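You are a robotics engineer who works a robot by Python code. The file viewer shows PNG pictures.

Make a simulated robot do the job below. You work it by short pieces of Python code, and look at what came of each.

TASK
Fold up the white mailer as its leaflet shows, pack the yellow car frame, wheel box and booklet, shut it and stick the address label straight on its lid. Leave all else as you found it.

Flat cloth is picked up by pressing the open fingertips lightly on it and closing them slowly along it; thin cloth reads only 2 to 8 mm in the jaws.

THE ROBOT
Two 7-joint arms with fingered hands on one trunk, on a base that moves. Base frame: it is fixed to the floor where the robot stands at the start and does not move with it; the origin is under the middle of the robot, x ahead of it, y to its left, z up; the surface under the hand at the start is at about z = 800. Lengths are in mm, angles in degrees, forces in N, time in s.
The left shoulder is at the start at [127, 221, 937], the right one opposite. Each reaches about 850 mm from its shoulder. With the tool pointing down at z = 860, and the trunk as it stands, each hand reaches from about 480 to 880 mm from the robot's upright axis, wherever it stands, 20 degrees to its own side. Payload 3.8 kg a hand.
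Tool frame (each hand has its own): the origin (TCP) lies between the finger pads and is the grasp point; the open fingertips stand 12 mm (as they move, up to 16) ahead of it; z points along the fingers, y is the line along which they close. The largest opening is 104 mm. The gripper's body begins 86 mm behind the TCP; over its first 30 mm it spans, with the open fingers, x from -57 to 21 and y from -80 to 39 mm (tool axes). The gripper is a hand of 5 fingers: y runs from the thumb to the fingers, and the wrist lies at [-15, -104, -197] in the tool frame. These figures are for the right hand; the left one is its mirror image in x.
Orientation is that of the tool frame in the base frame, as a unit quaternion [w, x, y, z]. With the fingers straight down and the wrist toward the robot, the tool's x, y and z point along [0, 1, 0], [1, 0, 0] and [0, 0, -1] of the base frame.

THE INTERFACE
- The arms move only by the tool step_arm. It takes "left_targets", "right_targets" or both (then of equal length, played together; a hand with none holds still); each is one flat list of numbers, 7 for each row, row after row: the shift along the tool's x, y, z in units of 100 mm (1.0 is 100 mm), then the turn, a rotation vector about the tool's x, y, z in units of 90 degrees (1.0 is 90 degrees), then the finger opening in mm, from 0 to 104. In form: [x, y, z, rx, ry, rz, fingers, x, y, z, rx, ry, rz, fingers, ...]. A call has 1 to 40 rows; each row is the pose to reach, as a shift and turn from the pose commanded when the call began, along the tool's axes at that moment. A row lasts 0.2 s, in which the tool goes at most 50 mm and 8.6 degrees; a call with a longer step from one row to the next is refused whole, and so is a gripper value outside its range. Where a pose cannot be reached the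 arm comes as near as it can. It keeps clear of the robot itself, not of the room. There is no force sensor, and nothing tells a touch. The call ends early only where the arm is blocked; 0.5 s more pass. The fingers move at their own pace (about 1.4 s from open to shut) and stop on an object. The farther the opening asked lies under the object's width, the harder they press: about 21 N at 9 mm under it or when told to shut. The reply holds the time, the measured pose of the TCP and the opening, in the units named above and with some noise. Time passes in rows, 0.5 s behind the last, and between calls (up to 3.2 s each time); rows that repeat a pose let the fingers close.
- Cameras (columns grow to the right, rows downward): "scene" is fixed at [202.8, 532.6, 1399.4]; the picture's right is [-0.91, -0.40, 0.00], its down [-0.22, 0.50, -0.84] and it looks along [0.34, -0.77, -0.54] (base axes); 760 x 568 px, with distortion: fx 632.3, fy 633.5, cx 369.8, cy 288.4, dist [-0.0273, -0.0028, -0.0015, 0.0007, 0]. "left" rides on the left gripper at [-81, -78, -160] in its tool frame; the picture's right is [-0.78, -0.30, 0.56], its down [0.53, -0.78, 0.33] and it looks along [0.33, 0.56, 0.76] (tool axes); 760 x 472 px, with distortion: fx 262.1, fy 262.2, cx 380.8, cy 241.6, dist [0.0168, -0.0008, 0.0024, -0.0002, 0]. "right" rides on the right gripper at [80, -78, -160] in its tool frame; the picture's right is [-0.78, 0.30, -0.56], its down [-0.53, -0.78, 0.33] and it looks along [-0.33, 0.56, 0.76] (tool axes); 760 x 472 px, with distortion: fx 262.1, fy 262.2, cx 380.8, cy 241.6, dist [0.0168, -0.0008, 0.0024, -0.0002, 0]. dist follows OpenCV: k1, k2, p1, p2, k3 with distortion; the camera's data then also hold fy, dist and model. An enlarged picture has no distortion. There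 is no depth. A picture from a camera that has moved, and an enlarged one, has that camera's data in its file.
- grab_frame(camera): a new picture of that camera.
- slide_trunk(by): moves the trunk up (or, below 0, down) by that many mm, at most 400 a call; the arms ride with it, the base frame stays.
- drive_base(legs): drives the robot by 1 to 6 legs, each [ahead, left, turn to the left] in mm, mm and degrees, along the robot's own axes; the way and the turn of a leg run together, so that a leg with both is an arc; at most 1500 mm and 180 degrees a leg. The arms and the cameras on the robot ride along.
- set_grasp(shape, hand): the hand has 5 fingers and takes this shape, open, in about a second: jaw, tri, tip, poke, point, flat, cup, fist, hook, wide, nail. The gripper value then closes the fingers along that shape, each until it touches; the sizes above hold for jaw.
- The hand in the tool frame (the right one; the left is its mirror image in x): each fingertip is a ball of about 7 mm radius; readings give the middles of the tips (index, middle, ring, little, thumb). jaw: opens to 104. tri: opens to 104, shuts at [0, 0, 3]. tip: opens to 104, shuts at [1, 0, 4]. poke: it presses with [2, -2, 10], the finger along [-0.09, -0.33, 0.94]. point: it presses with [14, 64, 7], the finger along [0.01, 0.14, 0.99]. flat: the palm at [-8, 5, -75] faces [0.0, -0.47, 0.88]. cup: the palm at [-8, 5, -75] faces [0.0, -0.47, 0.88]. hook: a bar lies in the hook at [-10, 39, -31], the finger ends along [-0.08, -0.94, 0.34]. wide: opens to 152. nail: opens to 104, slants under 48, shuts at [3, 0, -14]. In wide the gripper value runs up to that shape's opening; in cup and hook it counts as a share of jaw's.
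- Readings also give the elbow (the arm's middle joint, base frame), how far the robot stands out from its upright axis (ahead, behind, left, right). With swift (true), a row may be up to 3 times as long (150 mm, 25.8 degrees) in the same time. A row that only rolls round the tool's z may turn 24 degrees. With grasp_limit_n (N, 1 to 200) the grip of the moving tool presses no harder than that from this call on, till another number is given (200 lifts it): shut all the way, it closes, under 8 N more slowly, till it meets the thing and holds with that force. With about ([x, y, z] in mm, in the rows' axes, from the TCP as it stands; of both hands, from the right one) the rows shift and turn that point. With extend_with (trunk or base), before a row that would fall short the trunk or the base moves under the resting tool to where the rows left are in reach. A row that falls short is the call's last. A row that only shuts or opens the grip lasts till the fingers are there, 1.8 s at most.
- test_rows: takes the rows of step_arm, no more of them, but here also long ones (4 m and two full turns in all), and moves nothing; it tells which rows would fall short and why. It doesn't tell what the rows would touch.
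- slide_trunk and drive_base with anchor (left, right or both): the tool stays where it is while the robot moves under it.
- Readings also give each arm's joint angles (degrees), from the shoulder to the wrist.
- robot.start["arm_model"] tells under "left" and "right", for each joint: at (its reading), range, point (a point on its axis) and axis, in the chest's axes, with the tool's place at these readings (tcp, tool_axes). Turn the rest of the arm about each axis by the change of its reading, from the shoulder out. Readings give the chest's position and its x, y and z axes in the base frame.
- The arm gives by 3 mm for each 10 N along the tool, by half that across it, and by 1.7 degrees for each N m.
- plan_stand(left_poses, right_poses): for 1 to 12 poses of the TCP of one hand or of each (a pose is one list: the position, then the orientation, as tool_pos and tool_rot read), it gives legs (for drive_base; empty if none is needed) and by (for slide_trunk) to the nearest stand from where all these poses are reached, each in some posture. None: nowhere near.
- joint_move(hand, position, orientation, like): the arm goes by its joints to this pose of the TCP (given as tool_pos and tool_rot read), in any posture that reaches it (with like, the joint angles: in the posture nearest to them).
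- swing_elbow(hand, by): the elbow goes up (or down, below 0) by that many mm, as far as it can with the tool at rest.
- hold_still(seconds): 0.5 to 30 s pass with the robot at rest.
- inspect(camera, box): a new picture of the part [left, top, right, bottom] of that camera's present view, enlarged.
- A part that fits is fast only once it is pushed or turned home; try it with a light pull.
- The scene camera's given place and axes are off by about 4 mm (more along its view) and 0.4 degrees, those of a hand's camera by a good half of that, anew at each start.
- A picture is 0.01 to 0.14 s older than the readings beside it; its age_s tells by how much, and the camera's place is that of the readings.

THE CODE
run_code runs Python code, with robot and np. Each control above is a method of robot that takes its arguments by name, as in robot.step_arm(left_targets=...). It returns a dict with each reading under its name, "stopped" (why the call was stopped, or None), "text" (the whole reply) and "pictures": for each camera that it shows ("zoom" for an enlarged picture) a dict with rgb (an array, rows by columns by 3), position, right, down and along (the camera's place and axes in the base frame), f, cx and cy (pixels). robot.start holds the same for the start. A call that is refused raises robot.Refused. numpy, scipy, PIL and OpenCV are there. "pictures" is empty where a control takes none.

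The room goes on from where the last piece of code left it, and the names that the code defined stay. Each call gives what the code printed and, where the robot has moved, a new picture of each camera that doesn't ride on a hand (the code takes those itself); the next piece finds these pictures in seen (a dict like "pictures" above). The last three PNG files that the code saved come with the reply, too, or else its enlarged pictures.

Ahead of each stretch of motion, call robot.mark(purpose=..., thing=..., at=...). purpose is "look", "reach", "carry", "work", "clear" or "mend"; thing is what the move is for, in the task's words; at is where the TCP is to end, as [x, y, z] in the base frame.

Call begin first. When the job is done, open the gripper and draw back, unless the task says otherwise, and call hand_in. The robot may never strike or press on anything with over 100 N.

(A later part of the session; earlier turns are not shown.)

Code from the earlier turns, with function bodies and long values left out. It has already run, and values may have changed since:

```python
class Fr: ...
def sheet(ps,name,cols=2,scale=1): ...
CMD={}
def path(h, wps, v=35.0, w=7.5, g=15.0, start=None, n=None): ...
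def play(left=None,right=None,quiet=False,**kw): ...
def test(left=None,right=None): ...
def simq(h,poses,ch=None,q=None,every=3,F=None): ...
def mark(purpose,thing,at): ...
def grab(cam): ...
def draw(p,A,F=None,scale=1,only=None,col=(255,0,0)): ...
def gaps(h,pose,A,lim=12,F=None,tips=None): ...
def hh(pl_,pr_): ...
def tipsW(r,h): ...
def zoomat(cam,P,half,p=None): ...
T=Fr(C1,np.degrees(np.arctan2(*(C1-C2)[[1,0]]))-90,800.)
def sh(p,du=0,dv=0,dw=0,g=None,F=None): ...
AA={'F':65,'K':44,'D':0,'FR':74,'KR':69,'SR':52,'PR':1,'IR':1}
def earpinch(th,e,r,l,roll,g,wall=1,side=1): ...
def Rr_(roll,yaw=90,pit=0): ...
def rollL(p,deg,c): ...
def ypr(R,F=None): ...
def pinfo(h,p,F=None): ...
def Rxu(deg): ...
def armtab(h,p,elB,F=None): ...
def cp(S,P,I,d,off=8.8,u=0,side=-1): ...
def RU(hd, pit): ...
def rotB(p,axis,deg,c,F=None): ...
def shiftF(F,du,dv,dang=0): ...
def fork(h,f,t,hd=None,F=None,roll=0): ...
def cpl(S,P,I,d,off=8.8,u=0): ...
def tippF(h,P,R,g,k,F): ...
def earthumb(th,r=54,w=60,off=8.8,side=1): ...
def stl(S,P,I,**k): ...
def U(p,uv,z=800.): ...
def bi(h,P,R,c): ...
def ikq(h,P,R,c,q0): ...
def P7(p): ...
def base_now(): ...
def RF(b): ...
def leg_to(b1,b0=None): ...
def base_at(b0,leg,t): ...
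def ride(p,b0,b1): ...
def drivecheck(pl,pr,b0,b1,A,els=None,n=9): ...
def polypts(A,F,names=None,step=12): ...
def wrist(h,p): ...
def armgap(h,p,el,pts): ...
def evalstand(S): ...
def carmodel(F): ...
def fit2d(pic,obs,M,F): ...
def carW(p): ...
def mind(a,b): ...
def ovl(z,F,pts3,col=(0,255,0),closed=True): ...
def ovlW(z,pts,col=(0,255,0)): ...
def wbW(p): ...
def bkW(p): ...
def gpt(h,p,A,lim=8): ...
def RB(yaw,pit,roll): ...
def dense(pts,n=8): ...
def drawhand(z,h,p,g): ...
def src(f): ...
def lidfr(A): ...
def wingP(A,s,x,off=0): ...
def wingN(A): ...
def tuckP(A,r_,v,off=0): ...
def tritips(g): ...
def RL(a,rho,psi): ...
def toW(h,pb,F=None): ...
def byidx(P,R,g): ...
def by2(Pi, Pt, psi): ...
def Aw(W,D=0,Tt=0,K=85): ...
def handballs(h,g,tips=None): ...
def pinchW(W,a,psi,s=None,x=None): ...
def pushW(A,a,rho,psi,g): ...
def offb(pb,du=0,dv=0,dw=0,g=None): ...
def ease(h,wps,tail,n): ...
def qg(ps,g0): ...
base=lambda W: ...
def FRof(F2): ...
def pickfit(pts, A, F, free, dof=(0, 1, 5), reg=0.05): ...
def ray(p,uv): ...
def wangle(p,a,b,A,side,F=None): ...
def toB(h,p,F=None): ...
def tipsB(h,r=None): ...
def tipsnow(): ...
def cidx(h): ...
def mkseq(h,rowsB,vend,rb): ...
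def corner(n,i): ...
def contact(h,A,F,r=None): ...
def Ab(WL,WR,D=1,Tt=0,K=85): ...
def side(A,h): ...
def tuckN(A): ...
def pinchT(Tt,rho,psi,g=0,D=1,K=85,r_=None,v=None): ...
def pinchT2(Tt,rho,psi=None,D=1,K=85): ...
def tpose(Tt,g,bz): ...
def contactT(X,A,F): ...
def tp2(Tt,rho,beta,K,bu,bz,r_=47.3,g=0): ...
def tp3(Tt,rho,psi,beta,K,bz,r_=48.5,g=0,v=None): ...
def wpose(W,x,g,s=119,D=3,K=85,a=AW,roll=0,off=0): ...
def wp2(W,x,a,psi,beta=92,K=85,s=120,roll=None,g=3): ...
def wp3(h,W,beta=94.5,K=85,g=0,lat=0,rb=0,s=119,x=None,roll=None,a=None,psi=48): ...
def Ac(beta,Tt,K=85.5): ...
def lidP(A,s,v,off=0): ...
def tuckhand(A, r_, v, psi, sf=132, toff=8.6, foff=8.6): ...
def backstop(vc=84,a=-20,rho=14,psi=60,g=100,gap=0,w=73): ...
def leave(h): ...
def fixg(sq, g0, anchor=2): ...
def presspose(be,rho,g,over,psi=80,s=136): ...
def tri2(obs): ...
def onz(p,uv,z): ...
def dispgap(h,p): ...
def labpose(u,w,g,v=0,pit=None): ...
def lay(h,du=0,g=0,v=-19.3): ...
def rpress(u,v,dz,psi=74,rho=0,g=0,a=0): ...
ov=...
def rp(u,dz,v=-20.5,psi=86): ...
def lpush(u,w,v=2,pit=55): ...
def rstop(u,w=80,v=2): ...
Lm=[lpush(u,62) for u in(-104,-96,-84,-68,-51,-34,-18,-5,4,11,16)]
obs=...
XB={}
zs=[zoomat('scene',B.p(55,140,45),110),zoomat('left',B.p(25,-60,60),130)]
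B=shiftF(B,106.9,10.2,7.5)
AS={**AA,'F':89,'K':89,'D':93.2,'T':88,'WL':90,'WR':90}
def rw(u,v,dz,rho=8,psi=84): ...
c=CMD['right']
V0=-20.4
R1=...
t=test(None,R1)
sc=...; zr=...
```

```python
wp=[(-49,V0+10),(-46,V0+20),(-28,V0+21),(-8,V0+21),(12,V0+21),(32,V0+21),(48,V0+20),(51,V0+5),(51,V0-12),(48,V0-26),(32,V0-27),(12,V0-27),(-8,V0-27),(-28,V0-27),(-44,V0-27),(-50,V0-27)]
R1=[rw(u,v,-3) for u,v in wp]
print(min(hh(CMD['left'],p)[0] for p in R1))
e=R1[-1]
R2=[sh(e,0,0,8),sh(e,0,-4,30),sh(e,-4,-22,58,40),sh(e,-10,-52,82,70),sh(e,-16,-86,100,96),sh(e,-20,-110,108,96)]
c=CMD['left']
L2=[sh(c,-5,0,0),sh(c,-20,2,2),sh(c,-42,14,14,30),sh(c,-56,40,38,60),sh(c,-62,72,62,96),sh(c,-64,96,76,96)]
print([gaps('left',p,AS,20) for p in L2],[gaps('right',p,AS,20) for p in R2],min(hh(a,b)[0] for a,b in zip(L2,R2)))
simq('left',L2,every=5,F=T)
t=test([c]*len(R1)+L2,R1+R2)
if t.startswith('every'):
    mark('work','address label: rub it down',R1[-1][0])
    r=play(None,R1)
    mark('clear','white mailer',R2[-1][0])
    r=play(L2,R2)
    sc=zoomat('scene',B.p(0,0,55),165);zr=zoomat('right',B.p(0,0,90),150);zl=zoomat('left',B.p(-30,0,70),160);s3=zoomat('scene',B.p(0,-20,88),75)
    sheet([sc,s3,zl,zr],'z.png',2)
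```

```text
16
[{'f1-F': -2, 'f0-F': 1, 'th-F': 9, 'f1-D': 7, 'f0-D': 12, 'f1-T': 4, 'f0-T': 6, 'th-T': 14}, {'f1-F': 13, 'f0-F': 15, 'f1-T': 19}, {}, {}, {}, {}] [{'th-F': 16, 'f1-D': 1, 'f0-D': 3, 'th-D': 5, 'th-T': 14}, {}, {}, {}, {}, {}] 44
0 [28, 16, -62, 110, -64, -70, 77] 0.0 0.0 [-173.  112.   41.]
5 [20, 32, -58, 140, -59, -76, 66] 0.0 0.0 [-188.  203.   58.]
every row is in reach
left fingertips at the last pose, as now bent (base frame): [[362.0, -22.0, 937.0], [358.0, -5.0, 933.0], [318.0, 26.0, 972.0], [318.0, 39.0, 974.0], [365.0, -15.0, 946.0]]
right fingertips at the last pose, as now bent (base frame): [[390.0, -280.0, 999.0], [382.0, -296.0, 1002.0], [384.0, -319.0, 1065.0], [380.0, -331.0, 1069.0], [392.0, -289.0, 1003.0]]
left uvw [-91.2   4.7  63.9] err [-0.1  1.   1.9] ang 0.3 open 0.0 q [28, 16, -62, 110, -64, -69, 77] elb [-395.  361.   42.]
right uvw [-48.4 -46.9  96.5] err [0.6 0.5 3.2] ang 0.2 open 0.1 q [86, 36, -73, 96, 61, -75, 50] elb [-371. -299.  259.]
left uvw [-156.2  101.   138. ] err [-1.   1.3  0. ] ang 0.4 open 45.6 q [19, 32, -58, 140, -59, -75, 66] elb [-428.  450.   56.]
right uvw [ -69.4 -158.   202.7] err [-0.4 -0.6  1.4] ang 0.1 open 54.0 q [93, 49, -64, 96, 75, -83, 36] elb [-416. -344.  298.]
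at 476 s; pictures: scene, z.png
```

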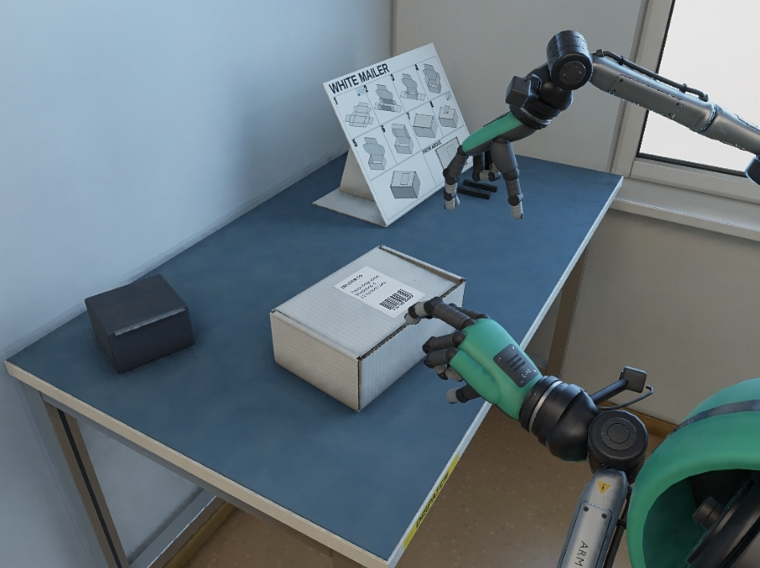

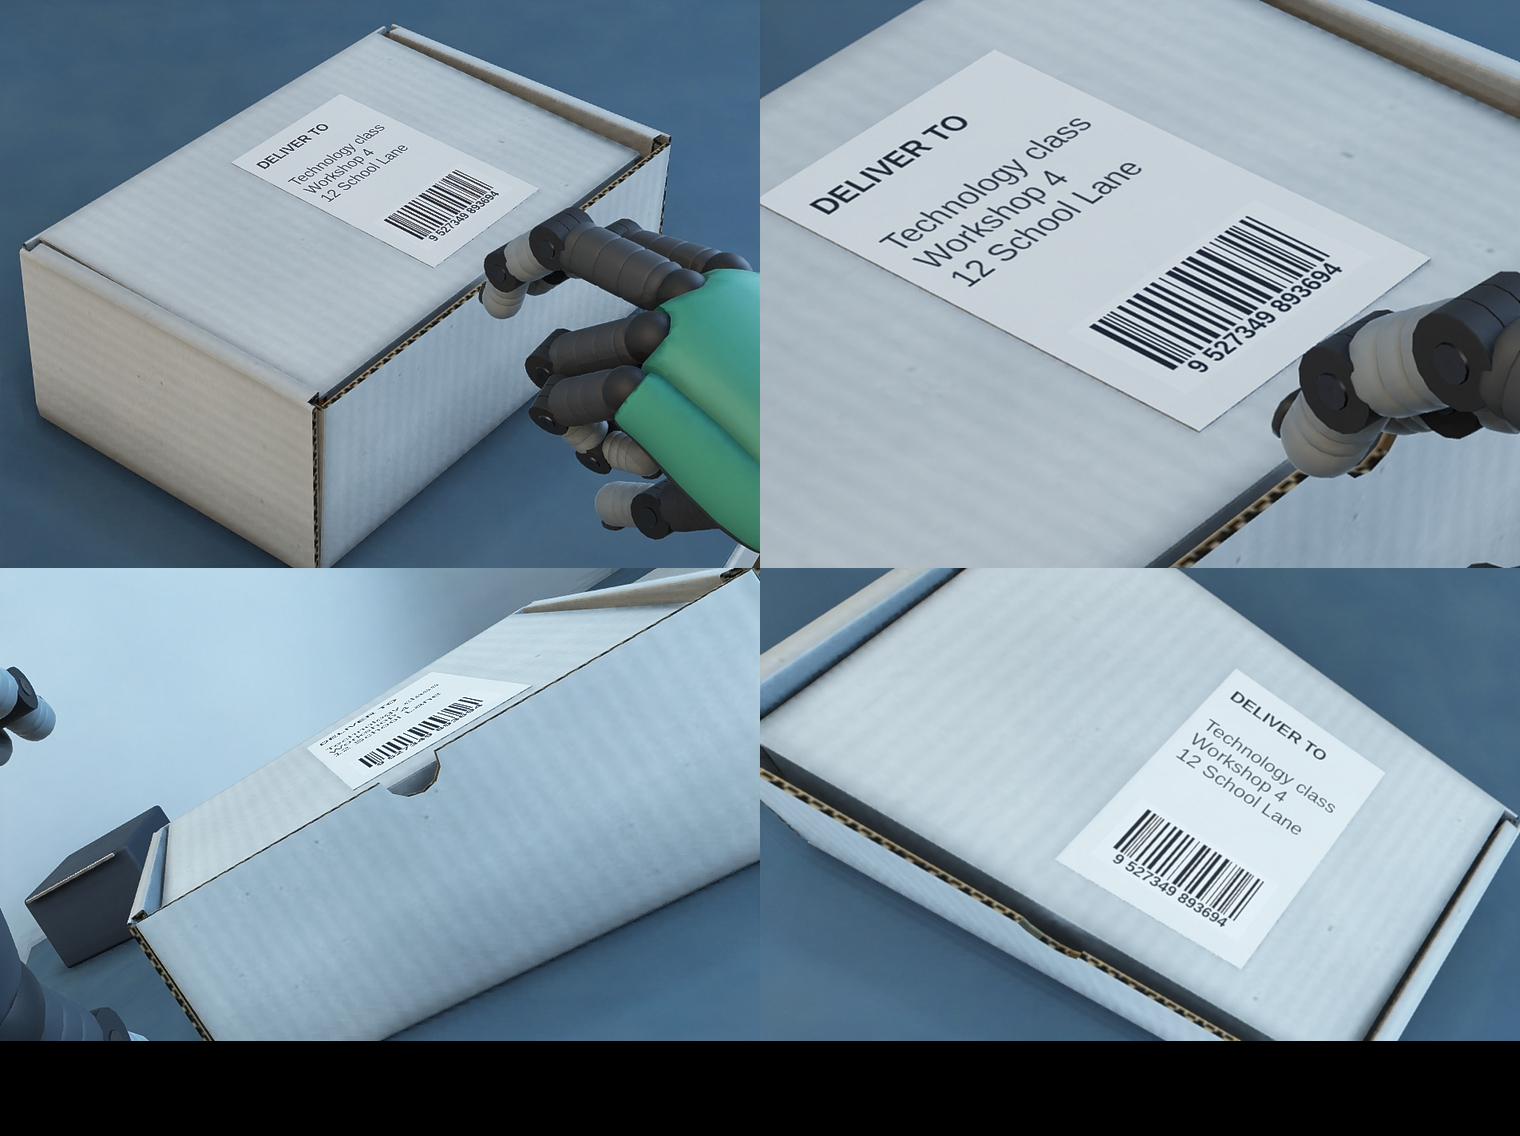

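```python
ob={'lab FL':[(sc,(232,163)),(zr,(477,101)),(zl,(307,180))],'lab FR':[(s3,(234,50)),(zr,(625,204)),(zl,(431,107))],'lab NL':[(s3,(439,431)),(zr,(296,292))],'lab NR':[(s3,(670,260)),(zr,(483,401)),(zl,(533,117))],
'F top L':[(sc,(325,406)),(zl,(135,355))],'K top R':[(sc,(383,27)),(zr,(749,238))],'notch L':[(zl,(377,214)),(zr,(258,347))],'notch R':[(zl,(437,183)),(zr,(322,387))]}
X={}
for k,v in ob.items():
    X_,e=tri2(v);X[k]=B.inv(X_);print(k,X[k].round(1),e)
for k,uv,z in(('S top BL',(20,251),890),('S top FL',(313,407),890),('K top L',(23,243),890),('F top R',(670,141),889.5),('base BL',(36,409),800)): X[k]=B.inv(onz(sc,uv,z));print(k,X[k].round(1))
def hd(a,b): d=X[b]-X[a];return round(float(np.degrees(np.arctan2(d[1],d[0]))),1)
print('label',hd('lab NL','lab FL'),hd('lab NR','lab FR'),hd('lab NR','lab NL')-90,hd('lab FR','lab FL')-90,'| box',hd('S top FL','S top BL'),hd('F top R','F top L')-90,hd('K top R','K top L')-90)
cb=np.mean([X[k] for k in('F top L','F top R','K top L','K top R')],0);cl_=np.mean([X[k] for k in X if k.startswith('lab')],0);print('label off centre',(cl_-cb).round(1),'box centre in T',T.inv(B.p(cb)).round())
now=grab('scene');s_=robot.start['pictures']['scene']
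sheet([s_,now,zoomat('left',B.p(20,-20,88),70),zoomat('right',B.p(20,-20,88),90)],'z.png',2)
print({h:v[[0,1,4]].round().tolist() for h,v in tipsnow().items()})
```

```text
lab FL [80.8  3.9 88.6] [0.5, 1.8, 1.5]
lab FR [ 78.4 -71.7  87.9] [1.2, 1.7, 1.6]
lab NL [-33.6   9.9  85. ] [0.4, 0.4]
lab NR [-36.2 -67.7  83.5] [0.2, 1.5, 1.6]
F top L [-55.5 111.5  87.8] [0.5, 0.5]
K top R [  96.1 -128.5   94.9] [1.8, 1.8]
notch L [-59.4   3.8  88.6] [2.2, 2.2]
notch R [-61.3 -19.7  87.5] [1.8, 1.8]
S top BL [106.6 110.   90. ]
S top FL [-53.4 116.1  90. ]
K top L [109.7 105.1  90. ]
F top R [ -66.5 -128.8   89.5]
base BL [111.3 106.4   0. ]
label -3.0 -2.0 -1.9000000000000057 -1.7999999999999972 | box -2.2 -2.5999999999999943 -3.299999999999997
label off centre [  1.4 -21.2  -4.3] box centre in T [ 198. -308.   91.]
{'left': [[-125.0, 87.0, 179.0], [-121.0, 105.0, 181.0], [-184.0, 103.0, 93.0]], 'right': [[-19.0, -147.0, 193.0], [-16.0, -165.0, 190.0], [-122.0, -157.0, 207.0]]}
at 476 s; pictures: scene, z.png
```

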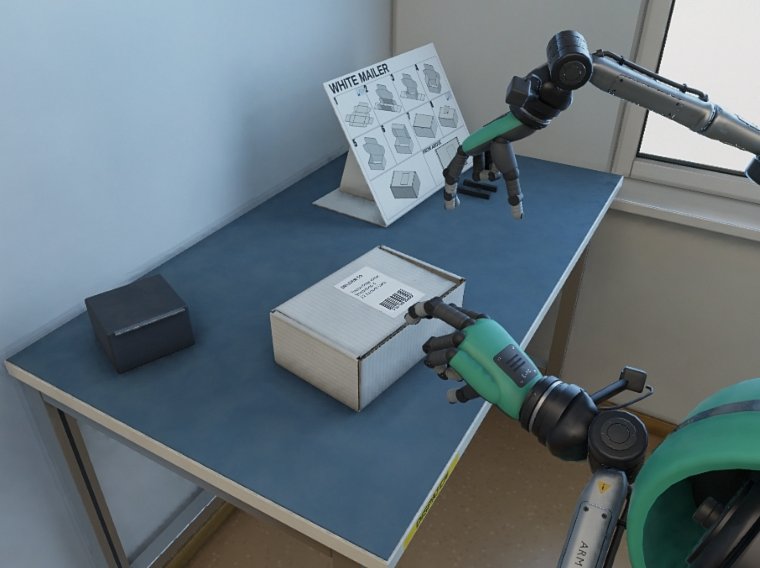

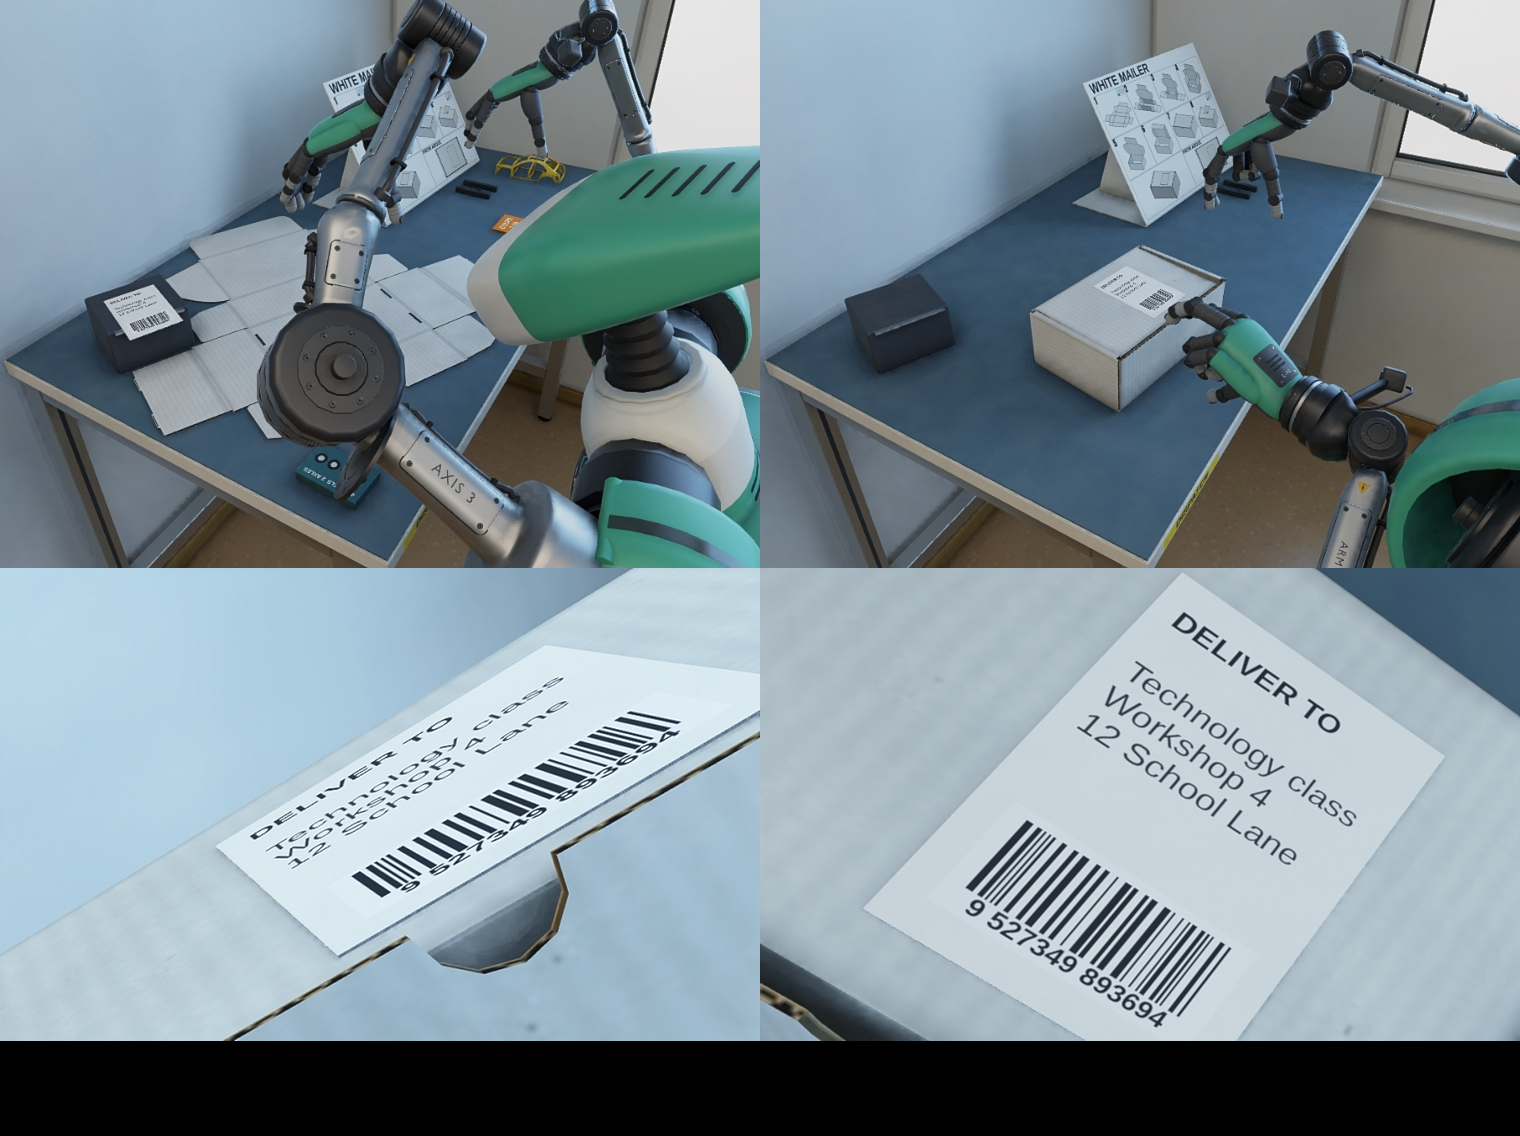

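Request:
hand_in()

```text
Handed in.
```

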